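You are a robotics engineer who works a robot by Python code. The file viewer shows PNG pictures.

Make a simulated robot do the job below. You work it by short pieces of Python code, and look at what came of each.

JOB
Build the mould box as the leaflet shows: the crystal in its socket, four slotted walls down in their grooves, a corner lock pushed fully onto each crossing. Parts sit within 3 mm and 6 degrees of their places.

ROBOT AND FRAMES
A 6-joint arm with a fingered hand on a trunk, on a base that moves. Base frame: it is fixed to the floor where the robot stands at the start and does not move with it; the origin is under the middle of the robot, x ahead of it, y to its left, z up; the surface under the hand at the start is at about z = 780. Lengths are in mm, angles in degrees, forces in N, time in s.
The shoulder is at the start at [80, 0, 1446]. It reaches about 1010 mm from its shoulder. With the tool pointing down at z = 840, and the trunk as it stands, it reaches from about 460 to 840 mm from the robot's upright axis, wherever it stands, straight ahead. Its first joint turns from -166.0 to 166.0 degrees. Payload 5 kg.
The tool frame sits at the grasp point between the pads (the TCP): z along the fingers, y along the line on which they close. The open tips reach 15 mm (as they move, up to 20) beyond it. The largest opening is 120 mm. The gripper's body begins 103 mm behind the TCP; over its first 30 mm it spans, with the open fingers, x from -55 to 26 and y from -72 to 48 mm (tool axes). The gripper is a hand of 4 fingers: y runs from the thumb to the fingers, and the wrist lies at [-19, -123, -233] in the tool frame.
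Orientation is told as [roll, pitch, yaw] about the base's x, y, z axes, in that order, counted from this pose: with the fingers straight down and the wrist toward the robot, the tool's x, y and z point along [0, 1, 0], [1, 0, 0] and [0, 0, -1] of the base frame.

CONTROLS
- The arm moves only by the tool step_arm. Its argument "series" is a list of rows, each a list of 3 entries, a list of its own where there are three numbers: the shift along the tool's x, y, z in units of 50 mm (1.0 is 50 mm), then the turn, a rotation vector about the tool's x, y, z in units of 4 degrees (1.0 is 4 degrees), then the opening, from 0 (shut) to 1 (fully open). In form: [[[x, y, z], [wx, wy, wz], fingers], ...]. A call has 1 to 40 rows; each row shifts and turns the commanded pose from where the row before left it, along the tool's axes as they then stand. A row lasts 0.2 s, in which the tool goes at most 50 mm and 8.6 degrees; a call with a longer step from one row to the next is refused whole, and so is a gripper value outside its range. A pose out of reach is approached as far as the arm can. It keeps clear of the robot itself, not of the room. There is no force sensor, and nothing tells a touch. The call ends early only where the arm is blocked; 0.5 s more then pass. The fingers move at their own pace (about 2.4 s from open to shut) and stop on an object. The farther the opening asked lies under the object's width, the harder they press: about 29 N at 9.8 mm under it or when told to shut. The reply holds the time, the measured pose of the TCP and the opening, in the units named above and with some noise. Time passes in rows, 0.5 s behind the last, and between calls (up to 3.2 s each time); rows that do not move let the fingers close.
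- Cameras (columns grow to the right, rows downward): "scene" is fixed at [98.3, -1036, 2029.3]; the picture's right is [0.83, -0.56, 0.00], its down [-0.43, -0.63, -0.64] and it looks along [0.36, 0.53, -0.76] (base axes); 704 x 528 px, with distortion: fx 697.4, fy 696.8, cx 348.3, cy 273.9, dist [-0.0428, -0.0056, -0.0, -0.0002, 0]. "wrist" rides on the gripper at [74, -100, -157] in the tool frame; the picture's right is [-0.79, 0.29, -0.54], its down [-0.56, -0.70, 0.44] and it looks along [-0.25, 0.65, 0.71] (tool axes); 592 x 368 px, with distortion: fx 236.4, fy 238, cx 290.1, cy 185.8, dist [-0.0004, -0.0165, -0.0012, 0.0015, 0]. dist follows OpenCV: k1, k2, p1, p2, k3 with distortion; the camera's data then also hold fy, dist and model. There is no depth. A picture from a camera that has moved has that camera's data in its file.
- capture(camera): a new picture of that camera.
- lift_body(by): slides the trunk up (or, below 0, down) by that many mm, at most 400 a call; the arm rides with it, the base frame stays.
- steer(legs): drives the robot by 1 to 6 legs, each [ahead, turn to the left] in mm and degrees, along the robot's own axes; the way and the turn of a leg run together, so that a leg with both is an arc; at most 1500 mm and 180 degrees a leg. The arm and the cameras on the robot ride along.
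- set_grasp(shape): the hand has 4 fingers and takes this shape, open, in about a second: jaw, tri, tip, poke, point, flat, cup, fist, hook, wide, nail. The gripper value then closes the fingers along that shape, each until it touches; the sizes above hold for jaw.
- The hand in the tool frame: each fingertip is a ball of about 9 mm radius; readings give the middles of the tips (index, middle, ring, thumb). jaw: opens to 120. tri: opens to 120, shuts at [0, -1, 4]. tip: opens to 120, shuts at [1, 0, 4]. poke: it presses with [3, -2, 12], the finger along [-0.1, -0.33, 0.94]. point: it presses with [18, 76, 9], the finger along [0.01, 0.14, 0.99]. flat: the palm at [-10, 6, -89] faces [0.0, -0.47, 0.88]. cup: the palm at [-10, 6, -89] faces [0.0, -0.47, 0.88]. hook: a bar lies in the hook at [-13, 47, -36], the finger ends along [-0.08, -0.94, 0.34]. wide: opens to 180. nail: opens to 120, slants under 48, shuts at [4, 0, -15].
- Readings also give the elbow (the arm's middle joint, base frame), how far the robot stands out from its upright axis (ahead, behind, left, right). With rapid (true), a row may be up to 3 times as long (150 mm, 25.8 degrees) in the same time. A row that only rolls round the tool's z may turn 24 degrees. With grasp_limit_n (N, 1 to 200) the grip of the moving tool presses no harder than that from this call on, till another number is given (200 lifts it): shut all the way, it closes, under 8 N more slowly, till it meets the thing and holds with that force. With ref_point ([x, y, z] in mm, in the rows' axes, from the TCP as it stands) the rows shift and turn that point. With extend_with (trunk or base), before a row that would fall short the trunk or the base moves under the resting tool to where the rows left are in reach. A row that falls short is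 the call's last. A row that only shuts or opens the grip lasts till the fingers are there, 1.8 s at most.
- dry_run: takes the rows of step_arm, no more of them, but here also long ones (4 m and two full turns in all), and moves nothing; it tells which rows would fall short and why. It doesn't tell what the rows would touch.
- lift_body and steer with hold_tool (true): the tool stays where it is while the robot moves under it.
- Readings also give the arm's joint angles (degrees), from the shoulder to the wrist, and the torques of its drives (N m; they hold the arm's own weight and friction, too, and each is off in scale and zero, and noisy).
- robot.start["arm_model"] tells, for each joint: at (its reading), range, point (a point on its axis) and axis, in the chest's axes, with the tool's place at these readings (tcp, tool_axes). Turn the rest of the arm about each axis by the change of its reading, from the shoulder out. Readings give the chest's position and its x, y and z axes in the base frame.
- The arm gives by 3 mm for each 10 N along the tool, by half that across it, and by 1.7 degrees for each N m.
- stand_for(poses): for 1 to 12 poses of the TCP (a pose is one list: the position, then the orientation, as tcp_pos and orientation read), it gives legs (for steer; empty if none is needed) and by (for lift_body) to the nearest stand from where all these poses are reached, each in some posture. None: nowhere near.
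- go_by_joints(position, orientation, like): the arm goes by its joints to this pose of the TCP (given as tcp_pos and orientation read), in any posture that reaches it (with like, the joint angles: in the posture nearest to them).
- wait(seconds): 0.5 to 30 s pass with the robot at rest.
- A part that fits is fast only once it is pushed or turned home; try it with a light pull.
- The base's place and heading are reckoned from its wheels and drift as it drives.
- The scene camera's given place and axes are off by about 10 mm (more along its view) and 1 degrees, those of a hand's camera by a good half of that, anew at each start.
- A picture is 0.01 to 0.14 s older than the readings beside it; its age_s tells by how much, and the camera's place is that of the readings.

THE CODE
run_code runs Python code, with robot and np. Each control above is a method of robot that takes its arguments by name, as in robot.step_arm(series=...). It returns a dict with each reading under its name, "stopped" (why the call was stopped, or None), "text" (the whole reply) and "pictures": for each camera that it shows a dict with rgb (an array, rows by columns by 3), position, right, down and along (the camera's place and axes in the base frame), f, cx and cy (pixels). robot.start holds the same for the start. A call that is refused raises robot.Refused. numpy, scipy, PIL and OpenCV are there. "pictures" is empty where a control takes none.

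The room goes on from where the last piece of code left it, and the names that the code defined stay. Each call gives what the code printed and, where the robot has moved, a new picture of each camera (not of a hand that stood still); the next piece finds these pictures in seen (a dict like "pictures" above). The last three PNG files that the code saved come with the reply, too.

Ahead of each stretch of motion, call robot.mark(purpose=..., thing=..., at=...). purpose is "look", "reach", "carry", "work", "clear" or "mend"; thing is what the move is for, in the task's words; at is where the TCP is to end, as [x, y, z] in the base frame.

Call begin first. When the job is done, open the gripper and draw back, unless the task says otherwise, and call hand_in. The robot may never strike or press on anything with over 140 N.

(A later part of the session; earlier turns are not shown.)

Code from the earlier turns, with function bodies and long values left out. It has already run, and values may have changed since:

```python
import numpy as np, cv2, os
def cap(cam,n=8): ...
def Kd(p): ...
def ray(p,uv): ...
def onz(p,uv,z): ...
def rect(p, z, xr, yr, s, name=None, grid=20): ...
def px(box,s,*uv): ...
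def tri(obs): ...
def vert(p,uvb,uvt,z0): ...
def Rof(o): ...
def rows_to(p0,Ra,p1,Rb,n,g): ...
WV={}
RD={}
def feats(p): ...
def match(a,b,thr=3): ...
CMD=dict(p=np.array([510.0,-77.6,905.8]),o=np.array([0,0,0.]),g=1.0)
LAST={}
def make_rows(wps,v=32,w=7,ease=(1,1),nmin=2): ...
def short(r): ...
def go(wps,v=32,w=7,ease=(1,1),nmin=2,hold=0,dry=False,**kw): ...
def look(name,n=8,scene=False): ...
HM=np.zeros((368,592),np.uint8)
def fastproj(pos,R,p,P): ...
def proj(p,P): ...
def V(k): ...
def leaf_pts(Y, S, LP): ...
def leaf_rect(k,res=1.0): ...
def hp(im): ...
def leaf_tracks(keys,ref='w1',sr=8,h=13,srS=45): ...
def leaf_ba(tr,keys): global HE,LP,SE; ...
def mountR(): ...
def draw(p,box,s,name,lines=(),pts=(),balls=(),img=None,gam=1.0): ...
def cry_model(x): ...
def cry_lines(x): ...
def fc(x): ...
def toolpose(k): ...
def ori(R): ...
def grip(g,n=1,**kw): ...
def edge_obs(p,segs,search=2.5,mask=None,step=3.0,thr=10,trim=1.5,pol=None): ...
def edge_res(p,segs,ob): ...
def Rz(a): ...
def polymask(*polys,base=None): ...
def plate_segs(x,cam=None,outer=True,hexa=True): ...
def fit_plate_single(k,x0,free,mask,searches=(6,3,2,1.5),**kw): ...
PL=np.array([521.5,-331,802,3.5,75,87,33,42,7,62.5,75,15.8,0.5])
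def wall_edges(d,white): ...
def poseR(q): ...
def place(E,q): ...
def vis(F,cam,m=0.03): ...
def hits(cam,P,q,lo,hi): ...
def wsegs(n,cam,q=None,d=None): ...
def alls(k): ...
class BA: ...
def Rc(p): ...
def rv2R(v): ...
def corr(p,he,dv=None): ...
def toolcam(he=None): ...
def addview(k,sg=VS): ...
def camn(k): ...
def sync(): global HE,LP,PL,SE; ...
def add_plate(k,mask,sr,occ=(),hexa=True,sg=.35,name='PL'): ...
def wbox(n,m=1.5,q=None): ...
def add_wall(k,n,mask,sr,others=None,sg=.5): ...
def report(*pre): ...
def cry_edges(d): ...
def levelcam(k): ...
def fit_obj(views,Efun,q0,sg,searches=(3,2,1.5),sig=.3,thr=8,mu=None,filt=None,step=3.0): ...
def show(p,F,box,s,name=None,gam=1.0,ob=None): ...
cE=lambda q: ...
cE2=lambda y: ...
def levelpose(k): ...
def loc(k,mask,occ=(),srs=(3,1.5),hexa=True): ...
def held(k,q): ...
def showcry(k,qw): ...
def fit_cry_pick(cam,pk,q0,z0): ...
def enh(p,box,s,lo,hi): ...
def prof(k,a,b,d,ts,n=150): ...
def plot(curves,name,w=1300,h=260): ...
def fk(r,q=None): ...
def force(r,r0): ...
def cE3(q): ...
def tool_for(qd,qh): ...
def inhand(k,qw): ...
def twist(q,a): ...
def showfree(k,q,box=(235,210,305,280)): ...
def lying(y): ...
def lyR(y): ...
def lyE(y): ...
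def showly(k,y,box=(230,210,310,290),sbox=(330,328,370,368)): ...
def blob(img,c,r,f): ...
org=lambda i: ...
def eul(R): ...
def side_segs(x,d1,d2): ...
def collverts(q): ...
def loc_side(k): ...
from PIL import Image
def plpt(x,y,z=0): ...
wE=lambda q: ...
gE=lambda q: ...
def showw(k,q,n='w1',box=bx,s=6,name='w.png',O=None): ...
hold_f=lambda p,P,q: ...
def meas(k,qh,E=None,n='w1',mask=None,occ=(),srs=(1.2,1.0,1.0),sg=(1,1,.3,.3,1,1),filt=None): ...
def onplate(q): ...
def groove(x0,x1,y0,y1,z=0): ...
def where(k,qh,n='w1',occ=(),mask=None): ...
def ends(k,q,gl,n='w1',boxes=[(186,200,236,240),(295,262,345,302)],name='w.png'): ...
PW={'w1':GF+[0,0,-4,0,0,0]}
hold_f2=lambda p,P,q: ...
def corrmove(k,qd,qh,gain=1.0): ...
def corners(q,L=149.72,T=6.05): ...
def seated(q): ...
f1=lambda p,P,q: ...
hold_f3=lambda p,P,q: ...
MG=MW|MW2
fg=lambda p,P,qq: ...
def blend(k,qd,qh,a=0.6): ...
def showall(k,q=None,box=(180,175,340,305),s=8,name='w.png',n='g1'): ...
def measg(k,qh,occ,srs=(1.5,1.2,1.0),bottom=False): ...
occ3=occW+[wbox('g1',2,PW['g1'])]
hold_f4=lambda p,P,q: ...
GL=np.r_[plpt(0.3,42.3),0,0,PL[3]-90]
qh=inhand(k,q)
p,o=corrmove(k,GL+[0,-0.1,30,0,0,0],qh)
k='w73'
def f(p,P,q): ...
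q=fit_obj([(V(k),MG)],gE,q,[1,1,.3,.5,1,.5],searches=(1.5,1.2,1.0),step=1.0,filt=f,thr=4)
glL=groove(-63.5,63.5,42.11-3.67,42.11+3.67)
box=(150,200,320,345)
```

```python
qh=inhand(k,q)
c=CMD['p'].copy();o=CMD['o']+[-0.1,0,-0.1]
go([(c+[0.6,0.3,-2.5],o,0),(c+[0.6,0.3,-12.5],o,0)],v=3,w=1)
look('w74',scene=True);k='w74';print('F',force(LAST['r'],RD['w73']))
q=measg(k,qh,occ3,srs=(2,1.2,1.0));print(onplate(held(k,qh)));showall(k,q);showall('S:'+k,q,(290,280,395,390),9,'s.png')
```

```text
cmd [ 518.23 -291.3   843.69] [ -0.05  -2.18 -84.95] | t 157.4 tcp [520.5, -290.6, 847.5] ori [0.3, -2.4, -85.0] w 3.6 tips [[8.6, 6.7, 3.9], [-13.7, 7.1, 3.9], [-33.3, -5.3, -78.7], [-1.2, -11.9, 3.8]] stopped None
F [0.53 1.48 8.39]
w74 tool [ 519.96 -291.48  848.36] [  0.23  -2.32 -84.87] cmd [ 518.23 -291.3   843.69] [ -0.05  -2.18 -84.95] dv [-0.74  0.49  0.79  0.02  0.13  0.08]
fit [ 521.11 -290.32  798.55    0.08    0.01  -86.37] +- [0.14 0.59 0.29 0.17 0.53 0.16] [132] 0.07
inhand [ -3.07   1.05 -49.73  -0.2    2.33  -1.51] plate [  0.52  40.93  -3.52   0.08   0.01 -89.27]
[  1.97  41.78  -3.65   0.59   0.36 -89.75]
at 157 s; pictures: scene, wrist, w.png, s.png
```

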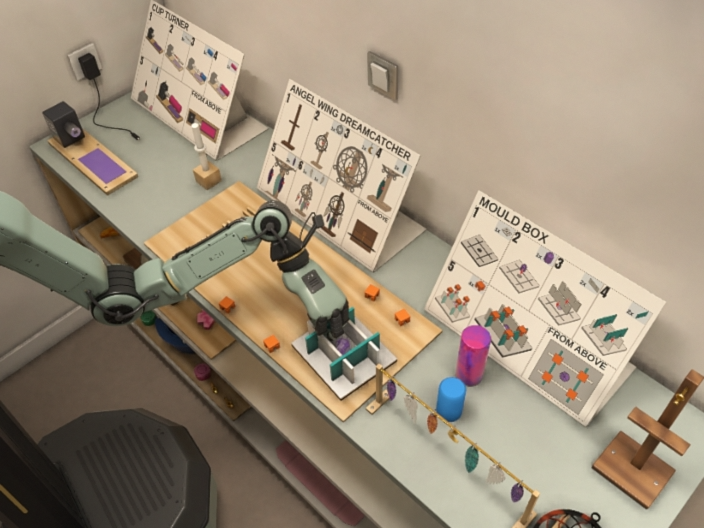

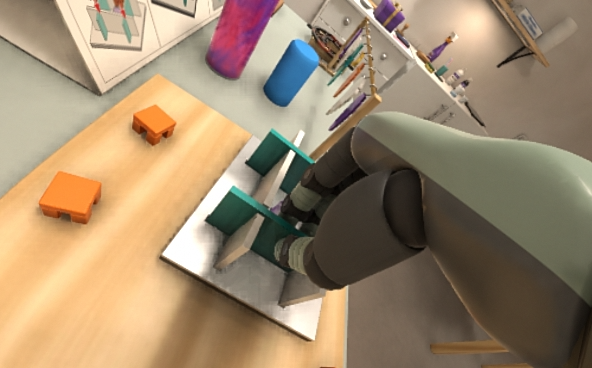

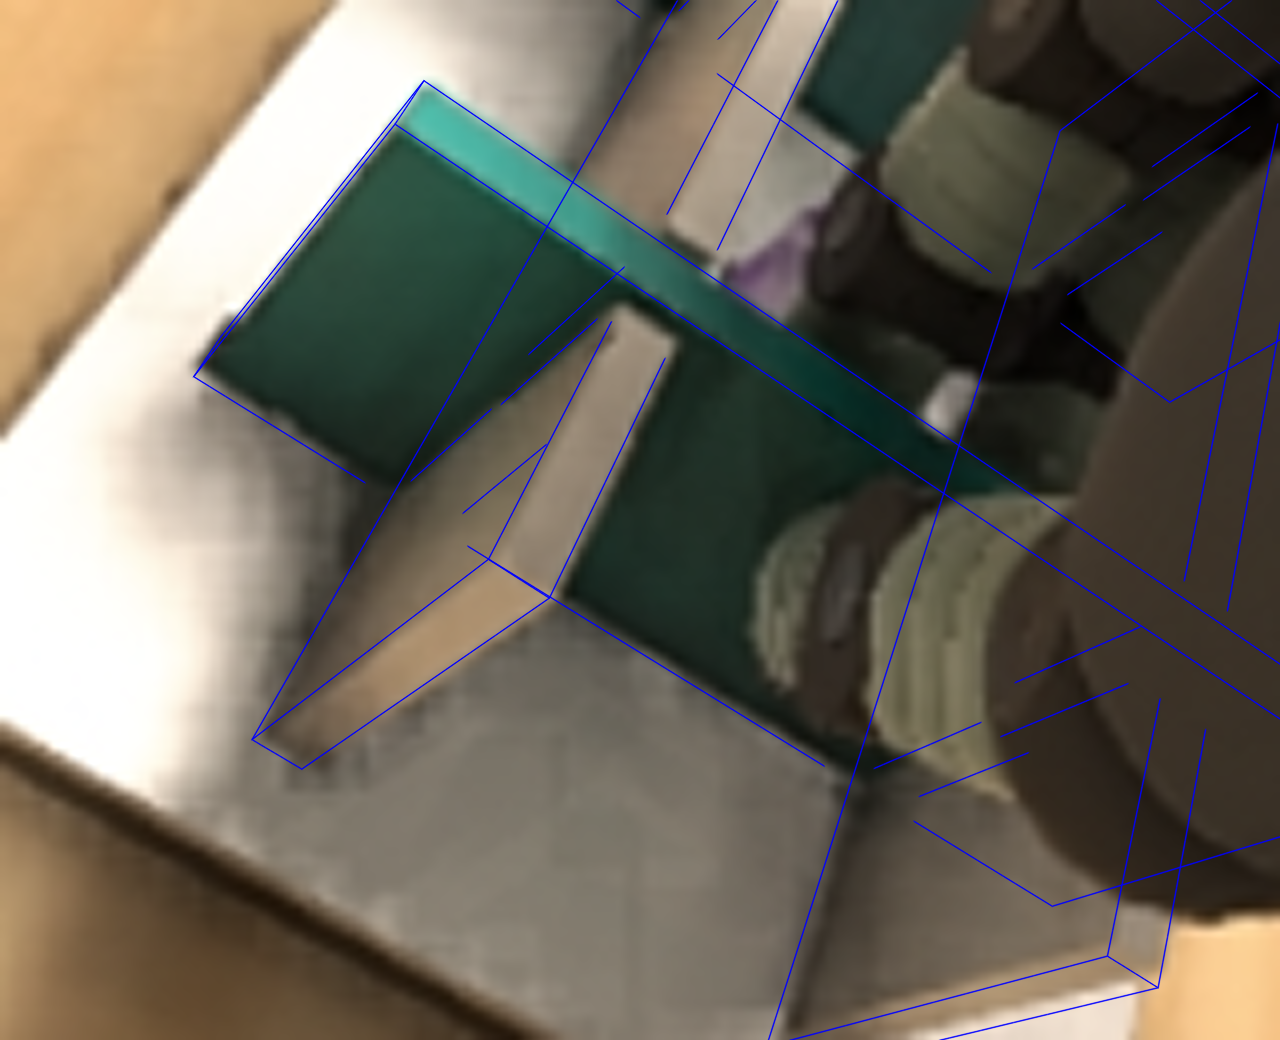

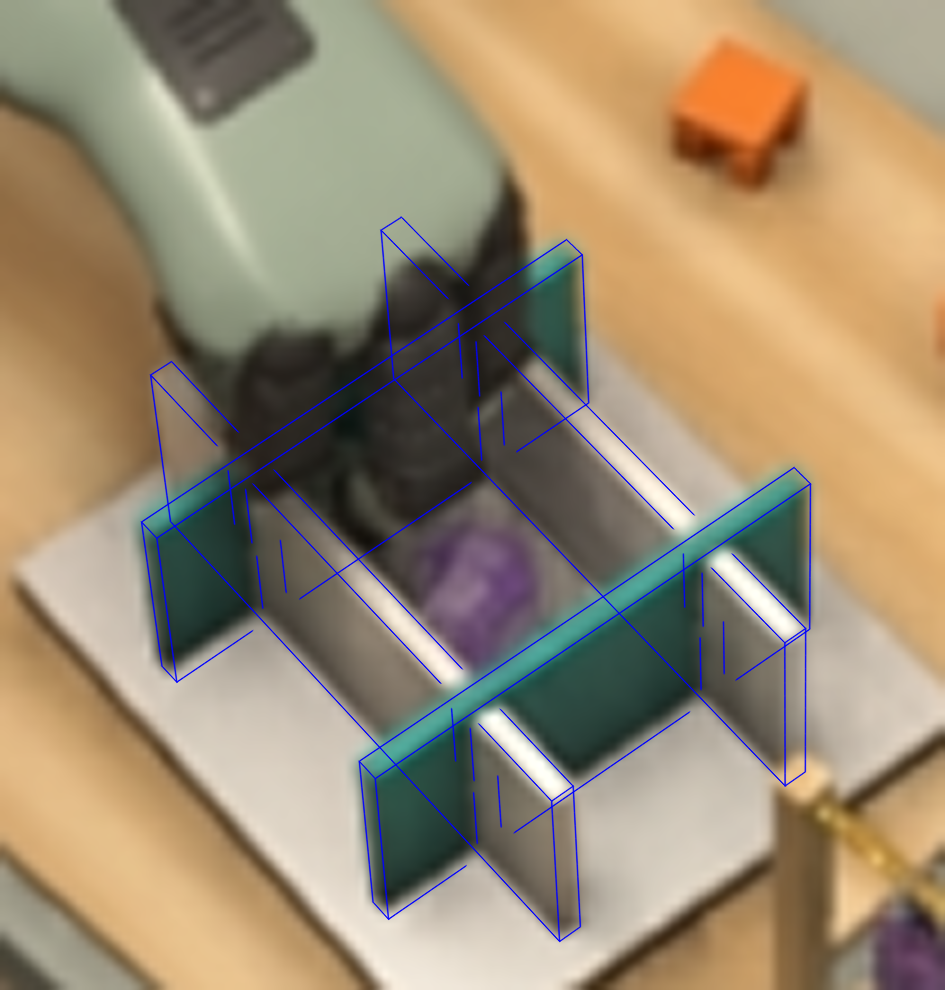

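```python
L0={'A':(382,-78),'B':(408,-228),'C':(668,-238),'D':(680,-335)}
best={n:[] for n in L0}
for k in WV:
    v=V(k)
    for n,xy in L0.items():
        X=np.r_[xy,800.];c=(X-v['position'])@Rc(v)
        if c[2]<50 or abs(c[0]/c[2])>1.25 or abs(c[1]/c[2])>.78: continue
        u=proj(v,X[None])[0]
        if 22<u[0]<570 and 22<u[1]<346 and not HM[int(u[1]),int(u[0])]: best[n].append((round(float(np.linalg.norm(c))),k,u.round().astype(int).tolist()))
for n in best: print(n,sorted(best[n]))
def tile(items,r=38,s=5,name='t.png',lines=None,cols=4,gam=1.0):
    T=[]
    for k,X in items:
        v=V(k);u=proj(v,np.array(X,float)[None])[0].round().astype(int);H_,W_=v['rgb'].shape[:2]
        x0=int(np.clip(u[0]-r,0,W_-2*r));y0=int(np.clip(u[1]-r,0,H_-2*r))
        c=draw(v,(x0,y0,x0+2*r,y0+2*r),s,None,lines=() if lines is None else lines(k,X),gam=gam);cv2.putText(c,k,(4,16),0,.6,(0,0,0),1);T.append(c)
    while len(T)%cols: T.append(T[0]*0)
    Image.fromarray(np.vstack([np.hstack(T[i:i+cols]) for i in range(0,len(T),cols)])).save(name)
it=[]
for n in L0: it+=[(k,np.r_[L0[n],800.]) for d,k,u in sorted(best[n])[:4]]
tile(it,r=42,s=4)
```

```text
A [(415, 'w6', [468, 342]), (415, 'w7', [468, 343]), (425, 'w5', [451, 343])]
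B [(90, 'w36', [260, 138]), (90, 'w37', [263, 142]), (93, 'w35', [231, 129]), (177, 'w21', [23, 316]), (185, 'w17', [35, 322]), (185, 'w19', [34, 321]), (185, 'w20', [33, 321]), (185, 'w39', [111, 286]), (186, 'w18', [36, 319]), (186, 'w38', [113, 287]), (187, 'w16', [34, 322]), (187, 'w23', [28, 324]), (189, 'w13', [73, 272]), (189, 'w14', [72, 273]), (191, 'w15', [34, 317]), (194, 'w10', [27, 243]), (194, 'w11', [27, 244]), (194, 'w12', [27, 244]), (194, 'w42', [51, 220]), (194, 'w43', [49, 219]), (200, 'w41', [53, 222]), (200, 'w9', [24, 271]), (204, 'w60', [80, 278]), (206, 'w28', [49, 320]), (206, 'w29', [48, 320]), (206, 'w59', [79, 279]), (209, 'w27', [46, 318]), (210, 'w57', [83, 276]), (210, 'w58', [81, 280]), (211, 'w40', [74, 193]), (220, 'w22', [48, 322]), (221, 'w56', [84, 284]), (223, 'w26', [29, 332]), (226, 'w30', [40, 334]), (227, 'w25', [48, 323]), (239, 'w8', [39, 329]), (240, 'w61', [86, 287]), (245, 'w32', [128, 113]), (246, 'w33', [126, 113]), (256, 'w34', [129, 123]), (257, 'w44', [70, 268]), (260, 'w31', [131, 124]), (533, 'w4', [431, 272])]
C [(224, 'w74', [65, 197]), (232, 'w73', [63, 200]), (257, 'w72', [67, 221]), (291, 'w71', [73, 234]), (300, 'w50', [239, 135]), (301, 'w51', [239, 136]), (301, 'w52', [238, 135]), (305, 'w21', [259, 98]), (305, 'w49', [237, 138]), (306, 'w48', [238, 137]), (308, 'w23', [255, 104]), (309, 'w20', [257, 103]), (310, 'w16', [257, 105]), (310, 'w17', [257, 104]), (310, 'w19', [257, 103]), (311, 'w18', [257, 103]), (313, 'w15', [258, 108]), (313, 'w47', [232, 142]), (322, 'w10', [283, 113]), (322, 'w11', [283, 113]), (322, 'w12', [283, 113]), (322, 'w24', [267, 115]), (322, 'w9', [273, 117]), (325, 'w14', [296, 128]), (326, 'w13', [297, 127]), (326, 'w28', [251, 117]), (326, 'w29', [251, 117]), (326, 'w53', [228, 151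]), (327, 'w26', [240, 124]), (327, 'w27', [250, 116]), (327, 'w42', [302, 126]), (328, 'w43', [301, 126]), (329, 'w30', [242, 127]), (332, 'w22', [247, 123]), (332, 'w41', [300, 128]), (336, 'w25', [244, 125]), (339, 'w40', [315, 143]), (340, 'w8', [237, 132]), (345, 'w35', [275, 208]), (352, 'w59', [253, 112]), (352, 'w60', [254, 111]), (355, 'w58', [252, 113]), (357, 'w57', [252, 112]), (359, 'w56', [251, 117]), (367, 'w44', [276, 158]), (374, 'w61', [245, 128])]
D [(231, 'w67', [69, 185]), (235, 'w66', [69, 189]), (266, 'w65', [72, 209]), (266, 'w68', [77, 199]), (270, 'w74', [151, 122]), (277, 'w73', [148, 126]), (297, 'w64', [80, 218]), (298, 'w72', [141, 146]), (325, 'w71', [140, 162]), (368, 'w59', [307, 150]), (368, 'w60', [308, 149]), (370, 'w58', [306, 151]), (372, 'w57', [306, 150]), (375, 'w56', [304, 154]), (388, 'w61', [297, 162])]
at 157 s; pictures: t.png
```

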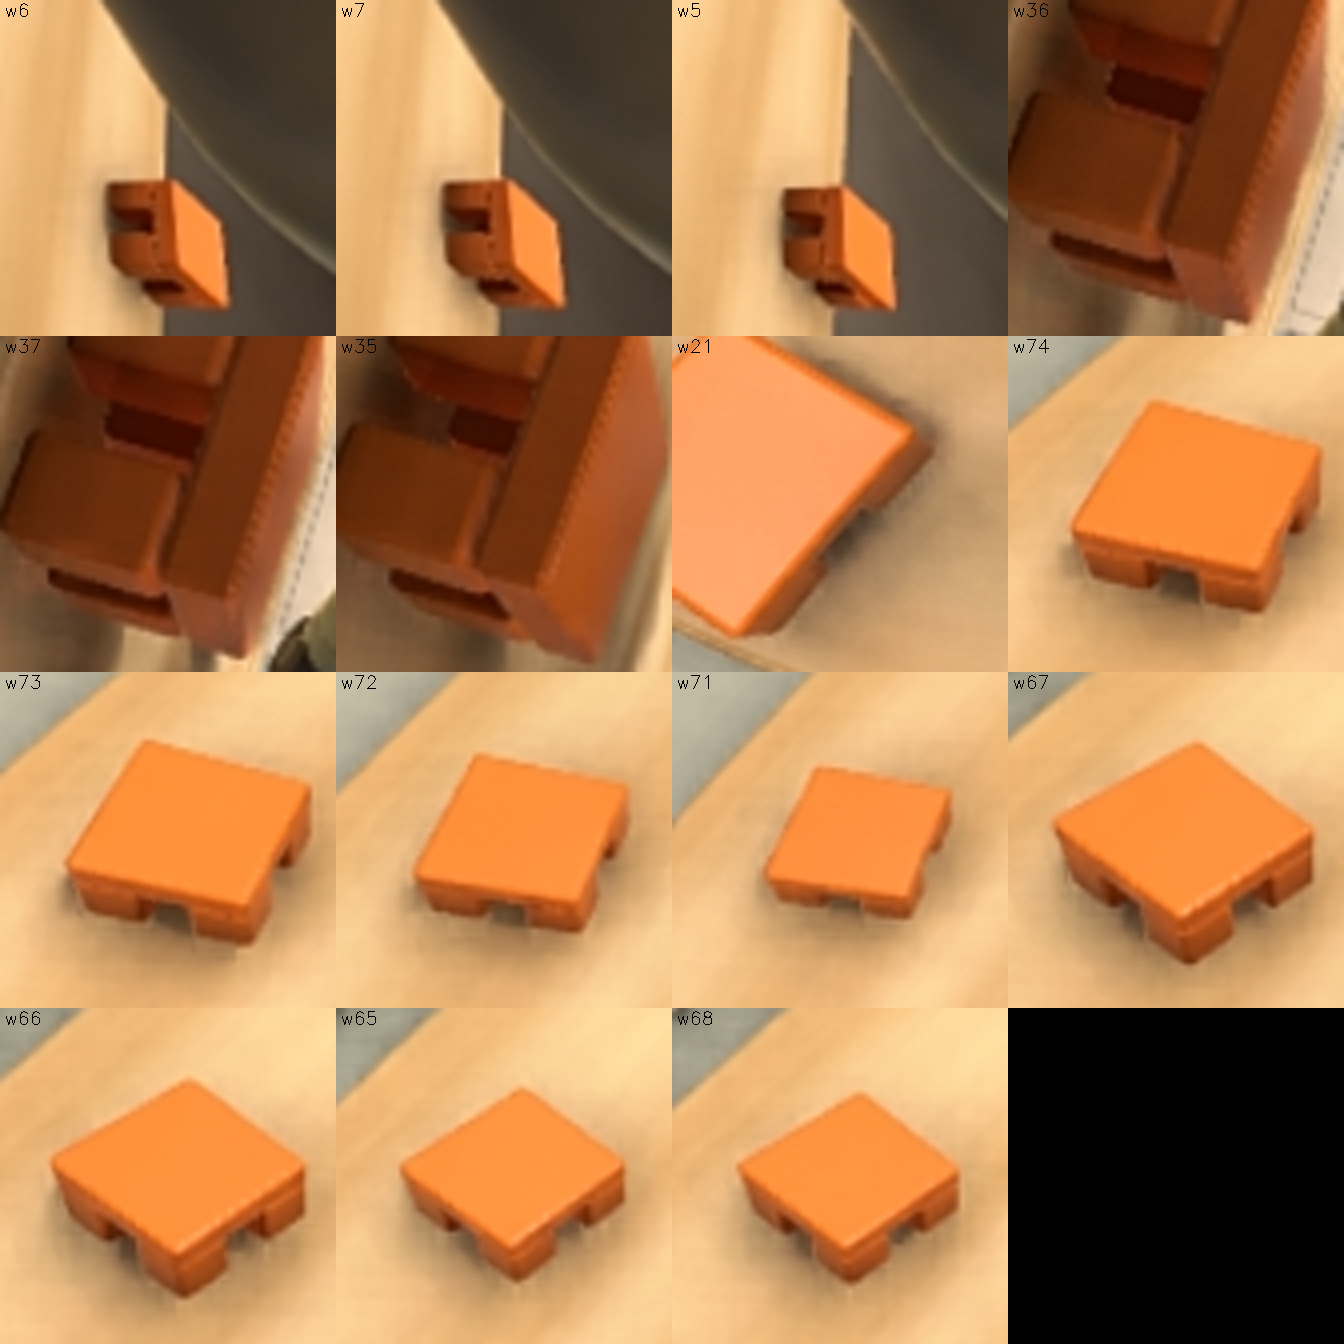

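```python
def lock_edges(d):
    A,H,t,s=d;a=A/2;E=[];up=np.array([0,0,1.]);b=0.35
    for i in range(4):
        n=Rz(90*i)@[1.,0,0];u=Rz(90*i)@[0,1.,0]
        P=lambda nn,uu,z:n*nn+u*uu+up*z
        E.append((P(a-b,-a+1.5,H-b),P(a-b,a-1.5,H-b),n,up))
        E.append((P(a-b,a-b,2.5),P(a-b,a-b,H-1.5),n,u))
        E.append((P(a-b,-s/2+.5,H-t+b),P(a-b,s/2-.5,H-t+b),n,n))
        for e in(-1,1):
            E.append((P(a-.6,e*(s/2+.3),2.5),P(a-.6,e*(s/2+.3),H-t-1.5),n,n))
            E.append((P(a-.7,e*(s/2+2),.7),P(a-.7,e*(a-2),.7),n,n))
    return np.array(E,float)
LD=np.array([27,20,6,6.8])
Z=np.zeros((368,592),np.uint8);ZS=np.zeros((528,704),np.uint8)
def corner_init(k,uv,z=810):
    P=np.array([onz(V(k),u,z) for u in uv]);c=P.mean(0);d=P[1]-P[0]+P[2]-P[3]
    print(c,[np.linalg.norm(P[i]-P[(i+1)%4]).round(1) for i in range(4)],np.degrees(np.arctan2(d[1],d[0]))%90);return c
def tuv(k,X,col,row,pts,r=42,s=4):
    v=V(k);u=proj(v,np.array(X,float)[None])[0].round().astype(int);x0=int(np.clip(u[0]-r,0,592-2*r));y0=int(np.clip(u[1]-r,0,368-2*r))
    return (np.array(pts,float)-[col*2*r*s,row*2*r*s]+.5)/s-.5+[x0,y0]
corner_init('w74',tuv('w74',[668,-238,800],3,1,[(1155,400),(1323,448),(1263,570),(1071,528)]))
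corner_init('w67',tuv('w67',[680,-335,800],3,2,[(1197,741),(1314,830),(1181,920),(1053,822)]))
corner_init('w7',tuv('w7',[382,-78,800],1,0,[(507,180),(555,222),(566,308),(511,252)]))
```

```text
Traceback (most recent call last):
  File "code119", line 21, in <module>
    corner_init('w74',tuv('w74',[668,-238,800],3,1,[(1155,400),(1323,448),(1263,570),(1071,528)]))
    ~~~~~~~~~~~^^^^^^^^^^^^^^^^^^^^^^^^^^^^^^^^^^^^^^^^^^^^^^^^^^^^^^^^^^^^^^^^^^^^^^^^^^^^^^^^^^^
  File "code119", line 17, in corner_init
    print(c,[np.linalg.norm(P[i]-P[(i+1)%4]).round(1) for i in range(4)],np.degrees(np.arctan2(d[1],d[0]))%90);return c
                                                                                               ~^^^
IndexError: index 1 is out of bounds for axis 0 with size 1
at 157 s; pictures: none, as the robot has not moved
```

```python
def corner_init(k,uv,z=810):
    P=np.array([np.ravel(onz(V(k),u,z)) for u in uv]);c=P.mean(0);d=P[1]-P[0]+P[2]-P[3];y=np.degrees(np.arctan2(d[1],d[0]))%90
    print(c,[np.linalg.norm(P[i]-P[(i+1)%4]).round(1) for i in range(4)],y);return np.r_[c[:2],790,0,0,y]
LK={}
LK['C']=corner_init('w74',tuv('w74',[668,-238,800],3,1,[(1155,400),(1323,448),(1263,570),(1071,528)]))
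LK['D']=corner_init('w67',tuv('w67',[680,-335,800],3,2,[(1197,741),(1314,830),(1181,920),(1053,822)]))
LK['A']=corner_init('w7',tuv('w7',[382,-78,800],1,0,[(507,180),(555,222),(566,308),(511,252)]))
LK['B']=corner_init('w43',np.array([(18,400),(126,363),(172,432),(66,480)])/2-.25)
lE=lambda q:place(lock_edges(q[6:10] if len(q)>6 else LD),q[:6])
VW={'A':['w5','w6','w7','S:w74','S:s2'],'B':['w36','w37','w35','w43','w60','w40','w32','w44','w56','w14','S:w74'],'C':['w74','w73','w72','w71','w50','w21','w43','w60','S:w74'],'D':['w67','w66','w65','w68','w74','w73','w72','S:w74']}
mk=lambda k:ZS if k.startswith('S:') else HM
FL={}
for n in 'BCDA':
    FL[n]=fit_obj([(V(k),mk(k)) for k in VW[n]],lE,np.r_[LK[n],LD],[3,3,2,.05,.05,4,1,1.5,1,.7],searches=(4,3,2,1.5),step=1.5)
def ll(k,X):
    n=min(FL,key=lambda n:np.linalg.norm(FL[n][:2]-X[:2]));F=lE(FL[n]);return F[vis(F,V(k)['position'])][:,:2]
it=[(k,FL[n][:3]+[0,0,10]) for n in 'ABCD' for k in (VW[n][:2]+VW[n][3:5])]
tile(it,r=42,s=4,lines=ll)
```

```text
[ 663.85 -240.26  810.  ] [np.float64(25.0), np.float64(24.6), np.float64(25.7), np.float64(25.3)] 23.743689556115015
[ 676.45 -334.59  810.  ] [np.float64(25.1), np.float64(25.0), np.float64(25.2), np.float64(24.9)] 85.14535456543595
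[383.71 -74.41 810.  ] [np.float64(26.1), np.float64(24.7), np.float64(28.6), np.float64(21.9)] 17.49311005793072
[ 410.06 -226.17  810.  ] [np.float64(25.1), np.float64(25.2), np.float64(25.0), np.float64(25.7)] 89.95848445811768
fit [ 409.76 -224.77  788.82   -0.11    0.07   92.95   26.67   21.21    6.62    3.99] +- [0.02 0.01 0.02 0.04 0.04 0.06 0.01 0.03 0.04 0.06] [214, 224, 244, 148, 125, 120, 94, 98, 116, 98, 28] 0.54
fit [ 664.63 -240.16  788.11    0.02    0.01   23.68   26.36   21.5     6.5     6.83] +- [0.03 0.03 0.12 0.05 0.05 0.09 0.02 0.12 0.13 0.1 ] [148, 144, 123, 104, 76, 73, 64, 57, 23] 0.2
fit [ 677.13 -335.11  787.72   -0.04   -0.04   85.4    26.3    21.56    6.71    7.47] +- [0.04 0.04 0.14 0.05 0.05 0.09 0.02 0.12 0.11 0.09] [147, 146, 120, 116, 103, 100, 89, 25] 0.16
fit [382.73 -74.25 787.9   -0.     0.03  17.95  26.16  21.61   7.13   7.11] +- [0.11 0.11 0.17 0.05 0.05 0.26 0.07 0.16 0.18 0.17] [77, 91, 87, 23, 23] 0.23
at 157 s; pictures: t.png
```

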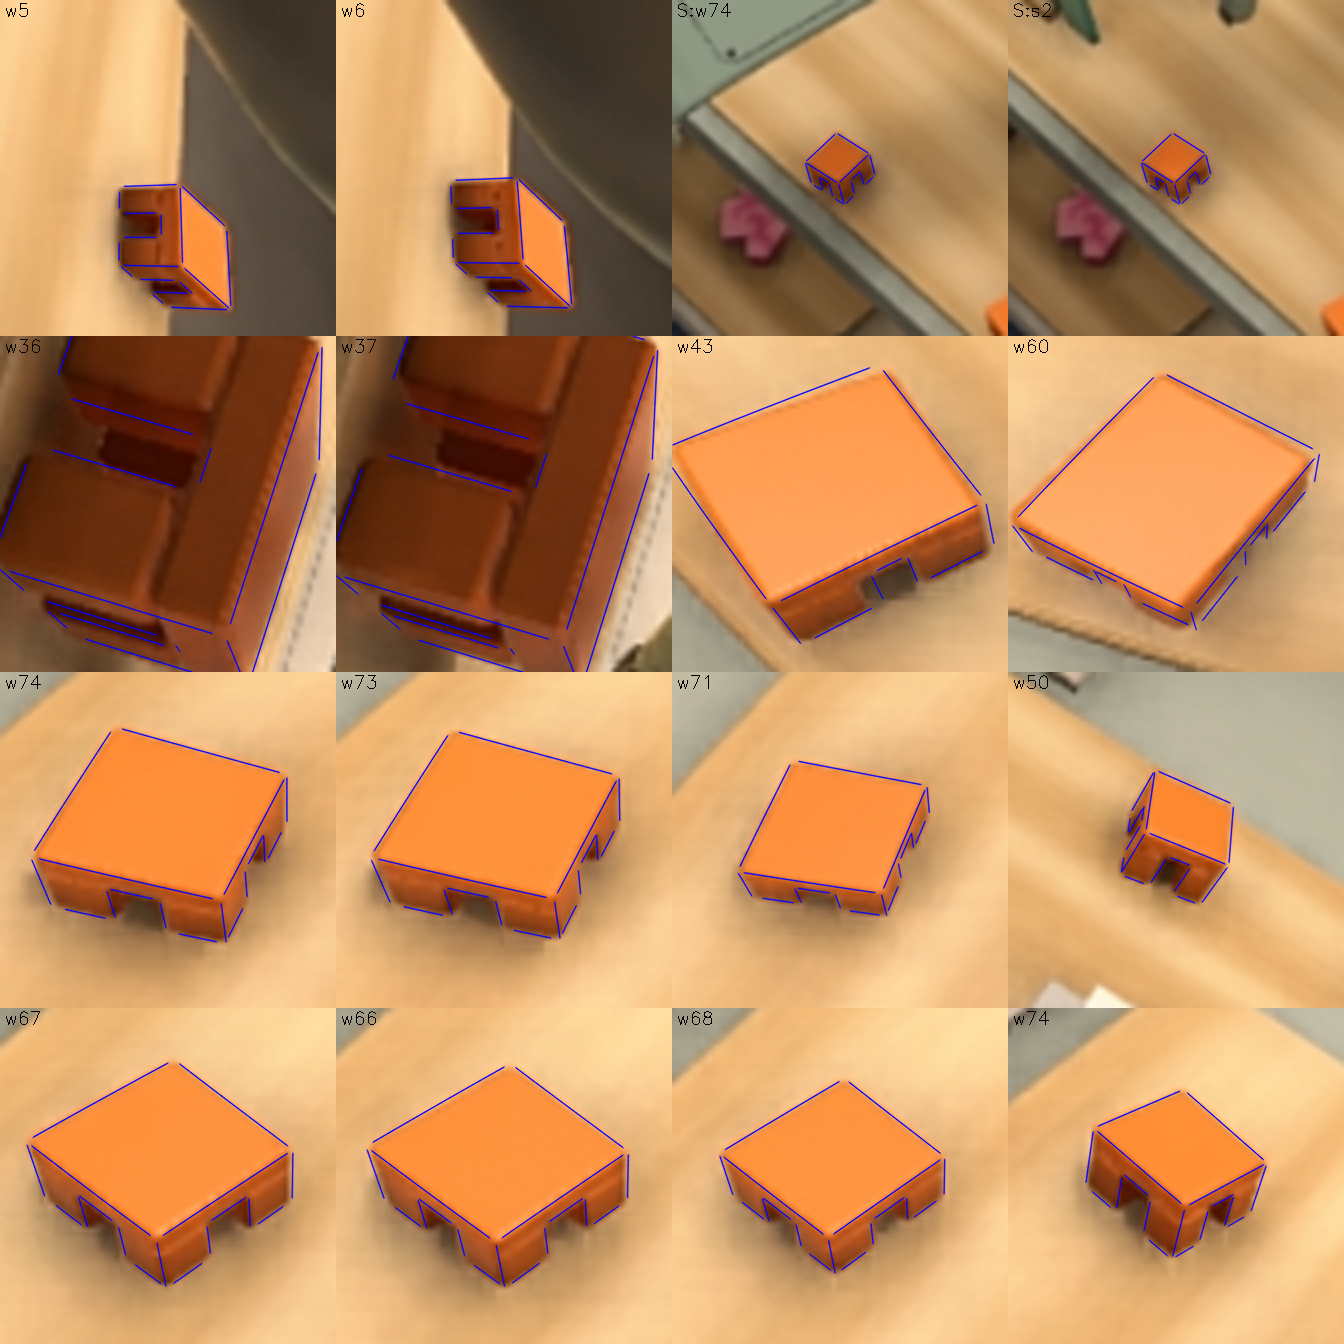

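```python
LD=np.array([26.3,21.5,6.6,7.1])
VW['B']=['w43','w60','w40','w32','w44','w56','w14','w61','w41','w9','S:w74']
for n in 'ABCD':
    q0=FL[n][:6].copy() if n!='B' else np.r_[410,-226,788,0,0,90]
    FL[n]=fit_obj([(V(k),mk(k)) for k in VW[n]],lE,q0,[3,3,.5,.02,.02,4],searches=(3,2,1.5),step=1.5,mu=np.r_[q0[:2],788,0,0,q0[5]])
a=draw(V('w36'),(205,70,320,195),6,None,gam=.55);b=draw(V('w35'),(175,60,290,185),6,None,gam=.55)
Image.fromarray(np.hstack([a,b])).save('t.png')
for k in ['w64','w71']: pass
Image.fromarray(np.hstack([draw(V('w64'),(10,0,50,30),18,None,gam=.7),draw(V('w7'),(445,335,490,365),18,None,gam=.6)])).save('t2.png')
```

```text
fit [382.76 -74.29 787.96  -0.     0.    18.05] +- [0.1  0.1  0.07 0.02 0.02 0.25] [77, 92, 88, 24, 24] 0.23
fit [ 409.71 -223.69  787.35    0.01    0.01   89.85] +- [0.01 0.02 0.05 0.02 0.02 0.06] [123, 156, 132, 120, 100, 137, 140, 126, 148, 109, 28] 0.26
fit [ 664.61 -240.14  788.18    0.     -0.     23.69] +- [0.03 0.02 0.06 0.02 0.02 0.09] [148, 144, 124, 101, 74, 73, 63, 57, 23] 0.21
fit [ 677.11 -335.1   787.81   -0.01   -0.01   85.35] +- [0.03 0.03 0.07 0.02 0.02 0.09] [146, 146, 120, 117, 104, 102, 91, 25] 0.17
at 157 s; pictures: t.png, t2.png
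```

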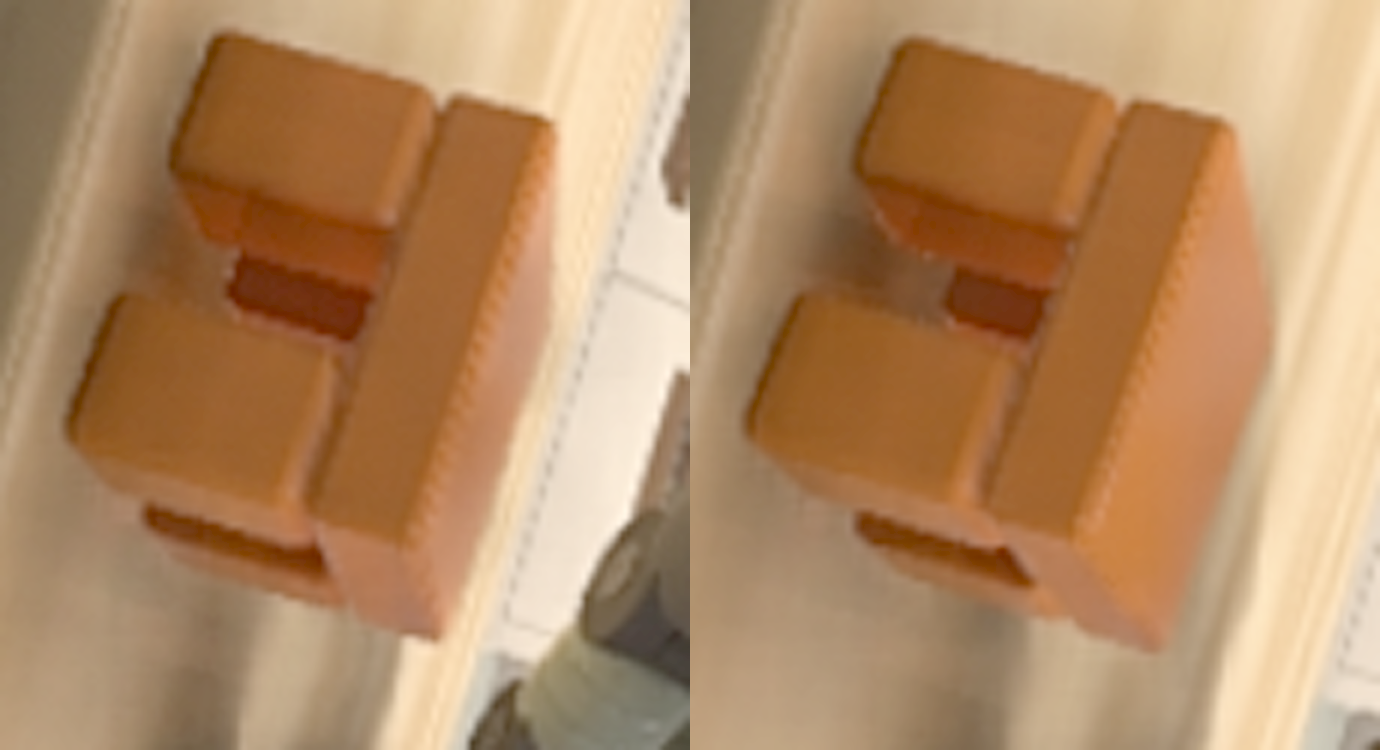

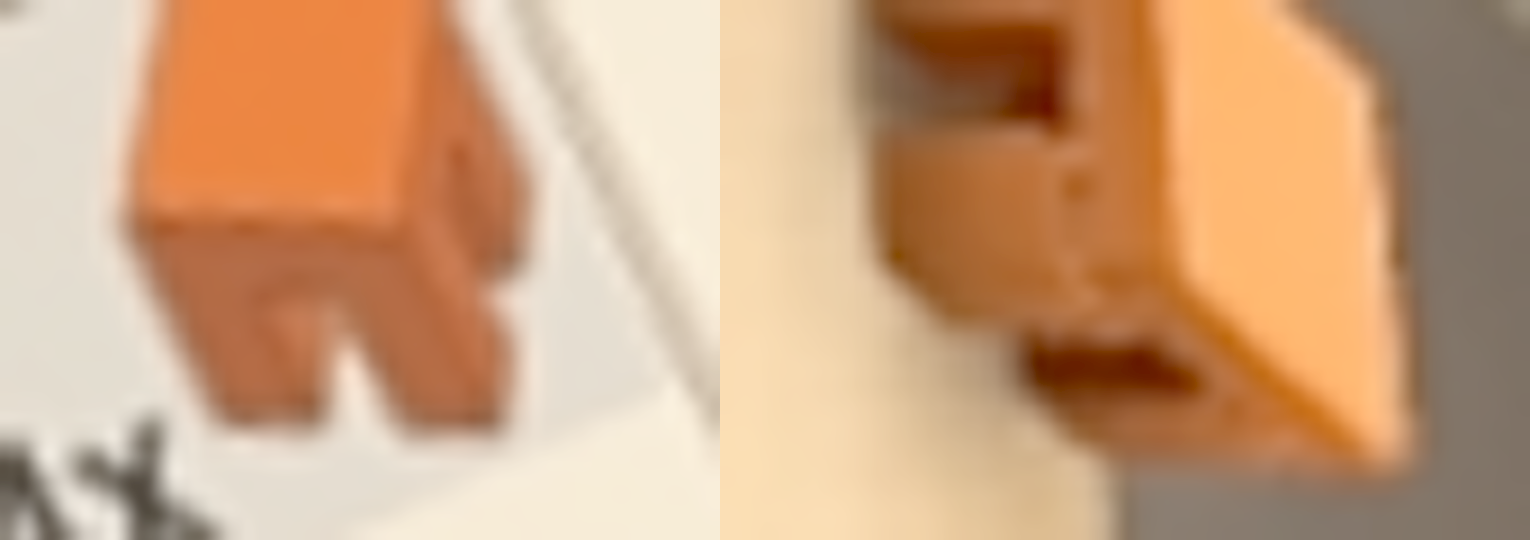

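```python
PW['g2']=np.r_[plpt(0.3,41.9,-4),0,0,PL[3]-90]
robot.mark(purpose='clear',thing='green slotted wall',at=[522,-292,886])
go([(CMD['p']+[1.0,0,4.3],CMD['o'],0)],nmin=1,v=6,ease=(0,0))
grip(0.125)
go([(CMD['p']+[0,0,17],CMD['o'],0.14),(CMD['p']+[3,-1,38],(0,-2,-85.5),0.2)],v=14,ease=(1,0))
look('w75',scene=True);k='w75'
occ4=occ3+[wbox('g1',2,PW['g2'])]
loc(k,HM,occ=occ4,hexa=False)
showall(k,None,(140,130,350,350),5);showall('S:'+k,None,(290,280,395,390),9,'s.png')
for n in 'DCBA':
    q=FL[n];yaw=q[5]%90-90
    if yaw>-45: yaw-=90
    print(n,q[:2],yaw);go([((q[0],q[1],890),(0,-2,yaw),.3),((q[0],q[1],808.5),(0,-2,yaw),.3)],dry=True)
```

```text
cmd [ 519.23 -291.3   847.99] [ -0.05  -2.18 -84.95] | t 157.8 tcp [520.6, -290.6, 847.9] ori [0.1, -2.3, -84.9] w 3.6 tips [[8.6, 8.1, 4.4], [-13.7, 7.1, 3.9], [-33.3, -5.3, -78.7], [-1.2, -11.9, 3.8]] stopped None
t 159.3 tcp [520.6, -290.7, 847.2] ori [0.1, -2.2, -84.9] w 14.0 tips [[10.1, 16.1, 4.8], [-12.3, 16.1, 5.2], [-33.2, -7.9, -69.5], [-0.9, -18.0, 3.3]] stopped None
cmd [ 522.23 -292.3   885.99] [ -0.   -2.  -85.5] | t 160.6 tcp [523.3, -294.3, 884.7] ori [-0.2, -1.9, -85.5] w 23.2 tips [[10.9, 21.1, 5.0], [-12.1, 21.4, 5.5], [-33.0, -8.3, -66.3], [0.5, -21.3, 2.8]] stopped None
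w75 tool [ 523.16 -292.94  887.19] [ -0.17  -1.94 -85.38] cmd [ 522.23 -292.3   885.99] [ -0.   -2.  -85.5] dv [ 0.25  0.11 -0.3   0.04 -0.01  0.06]
D [ 677.11 -335.1 ] -94.64611717594093
would fall short: row 9, 10 (row 9: the arm is stretched; short by 8.0 mm and 0.0 degrees; the last pose is in reach with the trunk moved by -50.0 mm; with extend_with the robot looks for a place from which the rows are in reach)
fingertips at the last pose, as now bent (base frame): [[687.0, -357.0, 804.0], [664.0, -355.0, 804.0], [646.0, -322.0, 874.0], [679.0, -313.0, 805.0]]
C [ 664.61 -240.14] -66.30561512326702
every row is in reach
fingertips at the last pose, as now bent (base frame): [[684.0, -255.0, 804.0], [663.0, -264.0, 804.0], [631.0, -244.0, 874.0], [656.0, -220.0, 805.0]]
B [ 409.71 -223.69] -90.14540450887506
every row is in reach
fingertips at the last pose, as now bent (base frame): [[421.0, -245.0, 804.0], [398.0, -245.0, 804.0], [377.0, -214.0, 874.0], [410.0, -202.0, 804.0]]
A [382.76 -74.29] -71.95180966464471
every row is in reach
fingertips at the last pose, as now bent (base frame): [[400.0, -91.0, 804.0], [378.0, -99.0, 804.0], [348.0, -75.0, 874.0], [376.0, -54.0, 805.0]]
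at 161 s; pictures: scene, wrist, w.png, s.png
```

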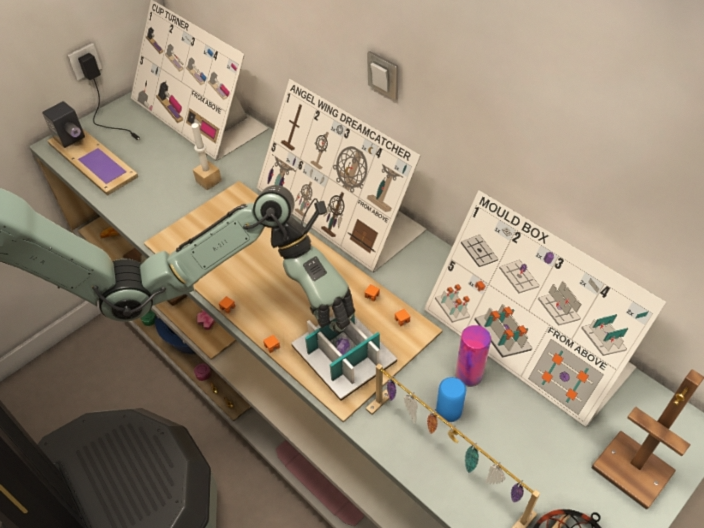

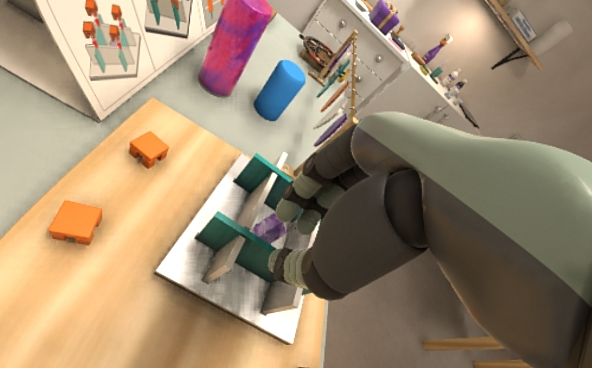

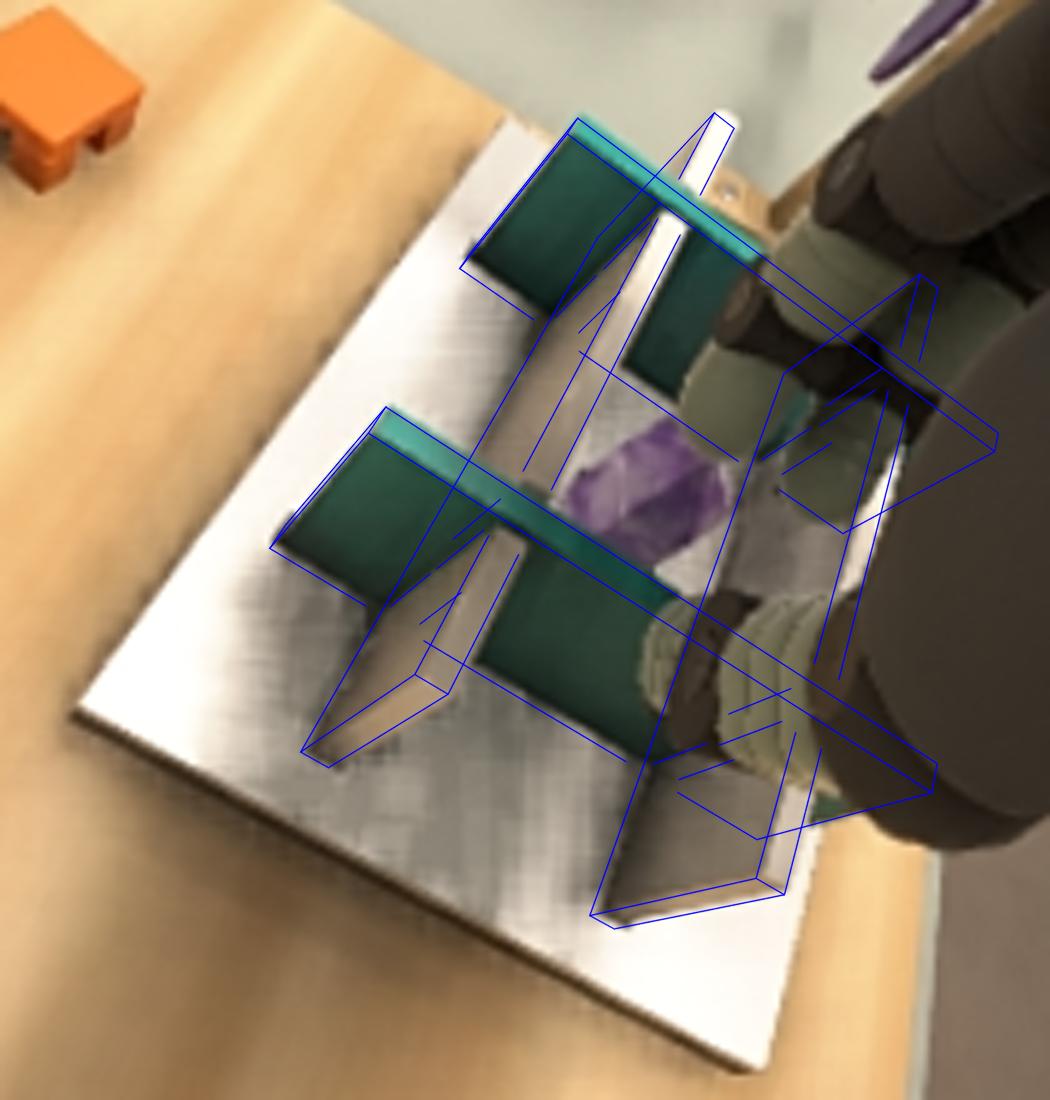

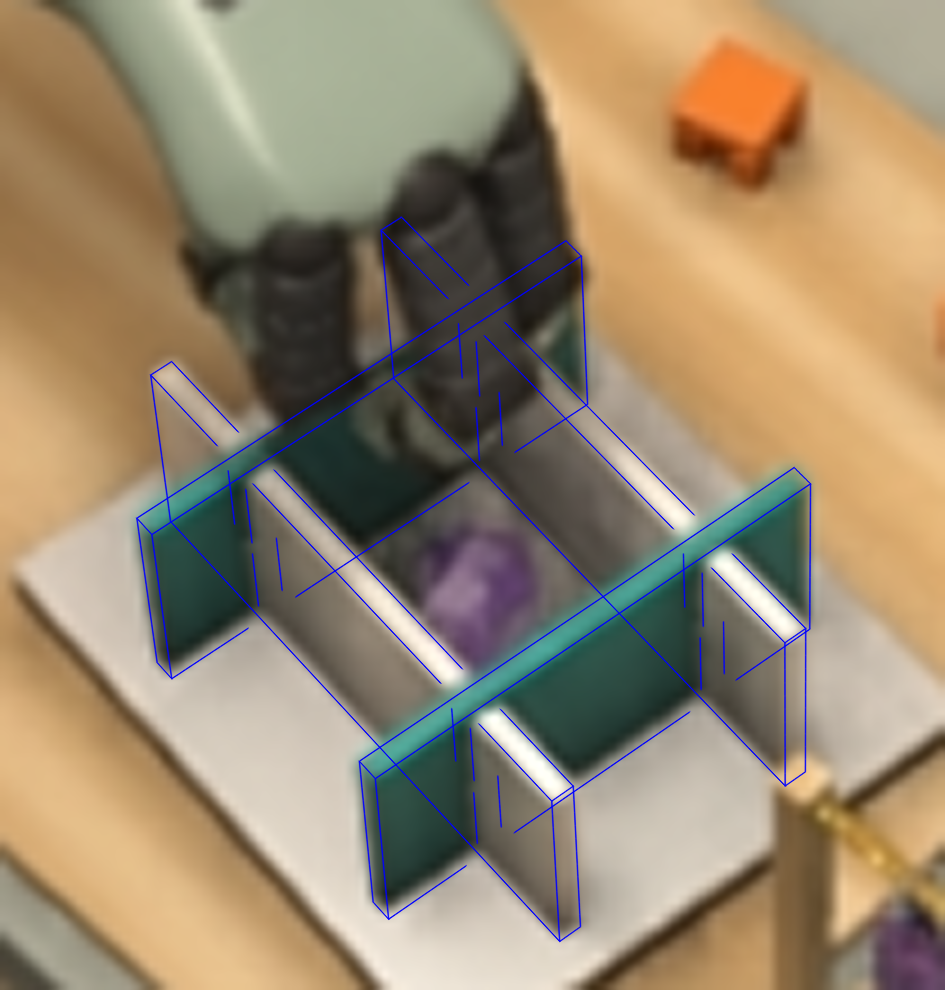

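```python
CMD['p']=CMD['p']+[0.6,0,0]
def reach_lock(n,yaw,via,kname):
    q=FL[n];o=(0,-2,yaw);tgt=np.array([q[0],q[1],808.5])
    robot.mark(purpose='reach',thing='corner lock',at=tgt.round(1).tolist())
    go(via+[(tgt+[0,0,27],o,0.31),(tgt,o,0.31)],v=28,w=6.5,hold=1)
    look(kname)
    return check_lock(n,kname)
def showl(k,q,box=(235,195,325,285),s=10,name='w.png',extra=None):
    F=lE(q);L=F[vis(F,V(k)['position'])][:,:2]
    if extra is not None: L=np.concatenate([L,extra])
    Image.fromarray(np.hstack([draw(V(k),box,s*3//4,None,gam=.8),draw(V(k),box,s*3//4,None,lines=L,gam=.8)])).save(name)
def check_lock(n,k):
    q0=FL[n].copy();ty=CMD['o'][2];q0[5]=ty+((q0[5]-ty+45)%90-45)
    print('prior',inhand(k,q0))
    showl(k,q0);return q0
q0=reach_lock('C',-66.3,[((595,-264,896),(0,-2,-76),0.27),((657,-243,866),(0,-2,-67),0.31)],'w76')
```

```text
cmd [ 664.61 -240.14  808.5 ] [  0.   -2.  -66.3] | t 163.0 tcp [662.8, -238.3, 808.1] ori [0.0, -2.1, -66.5] w 36.2 tips [[11.0, 27.0, 4.8], [-11.1, 28.0, 4.7], [-33.0, -8.3, -66.3], [0.3, -29.0, 3.7]] stopped None
prior [  1.54  -0.09 -20.04  -0.02   2.17   0.09]
at 163 s; pictures: scene, wrist, w.png
```

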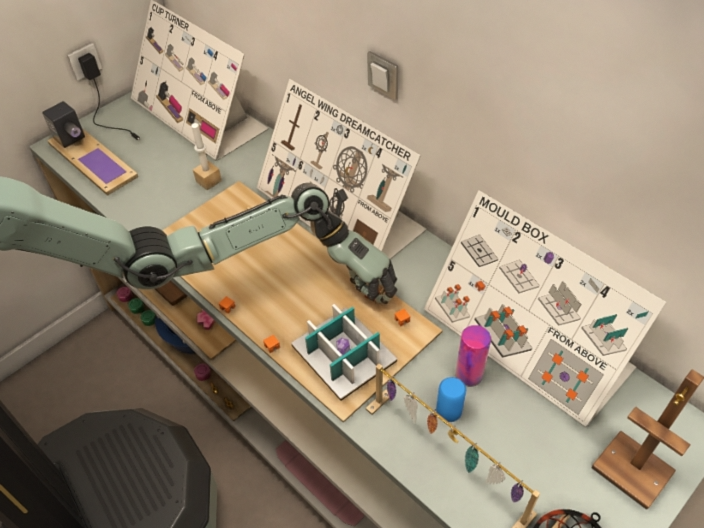

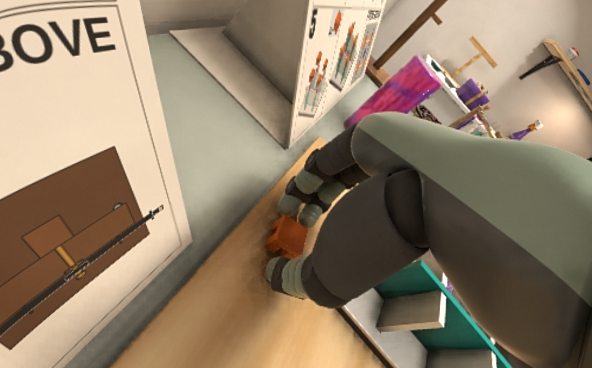

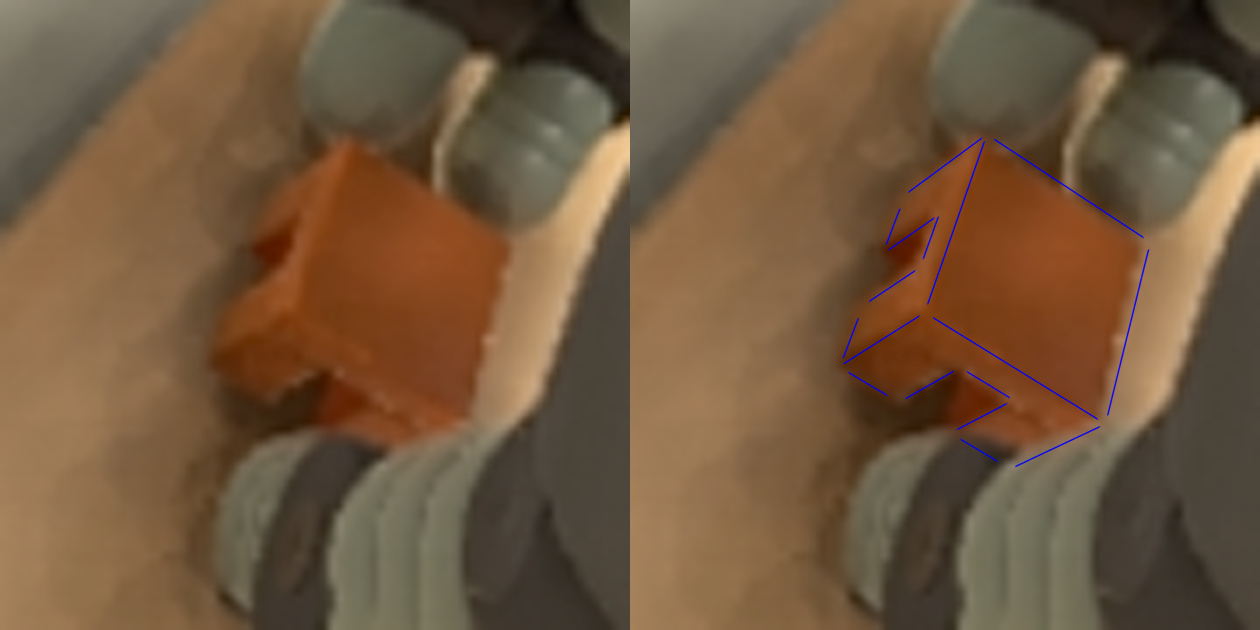

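```python
k='w76'
MO=polymask(np.array([(195,640),(205,490),(250,435),(320,418),(400,435),(470,412),(540,380),(590,230),(640,130),(900,130),(900,640)])/7+[235,195])
q=fit_obj([(V(k),MO)],lE,q0,[2,2,.7,.2,.2,2],searches=(2,1.5,1.0),step=1.0);qi=inhand(k,q);print(qi)
grip(0.0,grasp_limit_n=9)
look('w77');k='w77'
showl(k,held(k,qi*[0,1,1,1,1,1]))
```

```text
fit [ 664.95 -240.12  787.1     0.13   -0.08  -66.95] +- [0.07 0.3  0.34 0.17 0.18 0.25] [126] 0.24
[  1.61   0.23 -21.13   0.08   2.09  -0.56]
t 164.5 tcp [662.8, -238.3, 808.4] ori [0.1, -2.1, -66.5] w 21.2 tips [[11.2, 17.6, 5.5], [-10.3, 18.1, 5.7], [-33.1, -7.9, -71.0], [-0.2, -21.8, 2.8]] stopped None
at 165 s; pictures: scene, wrist, w.png
```

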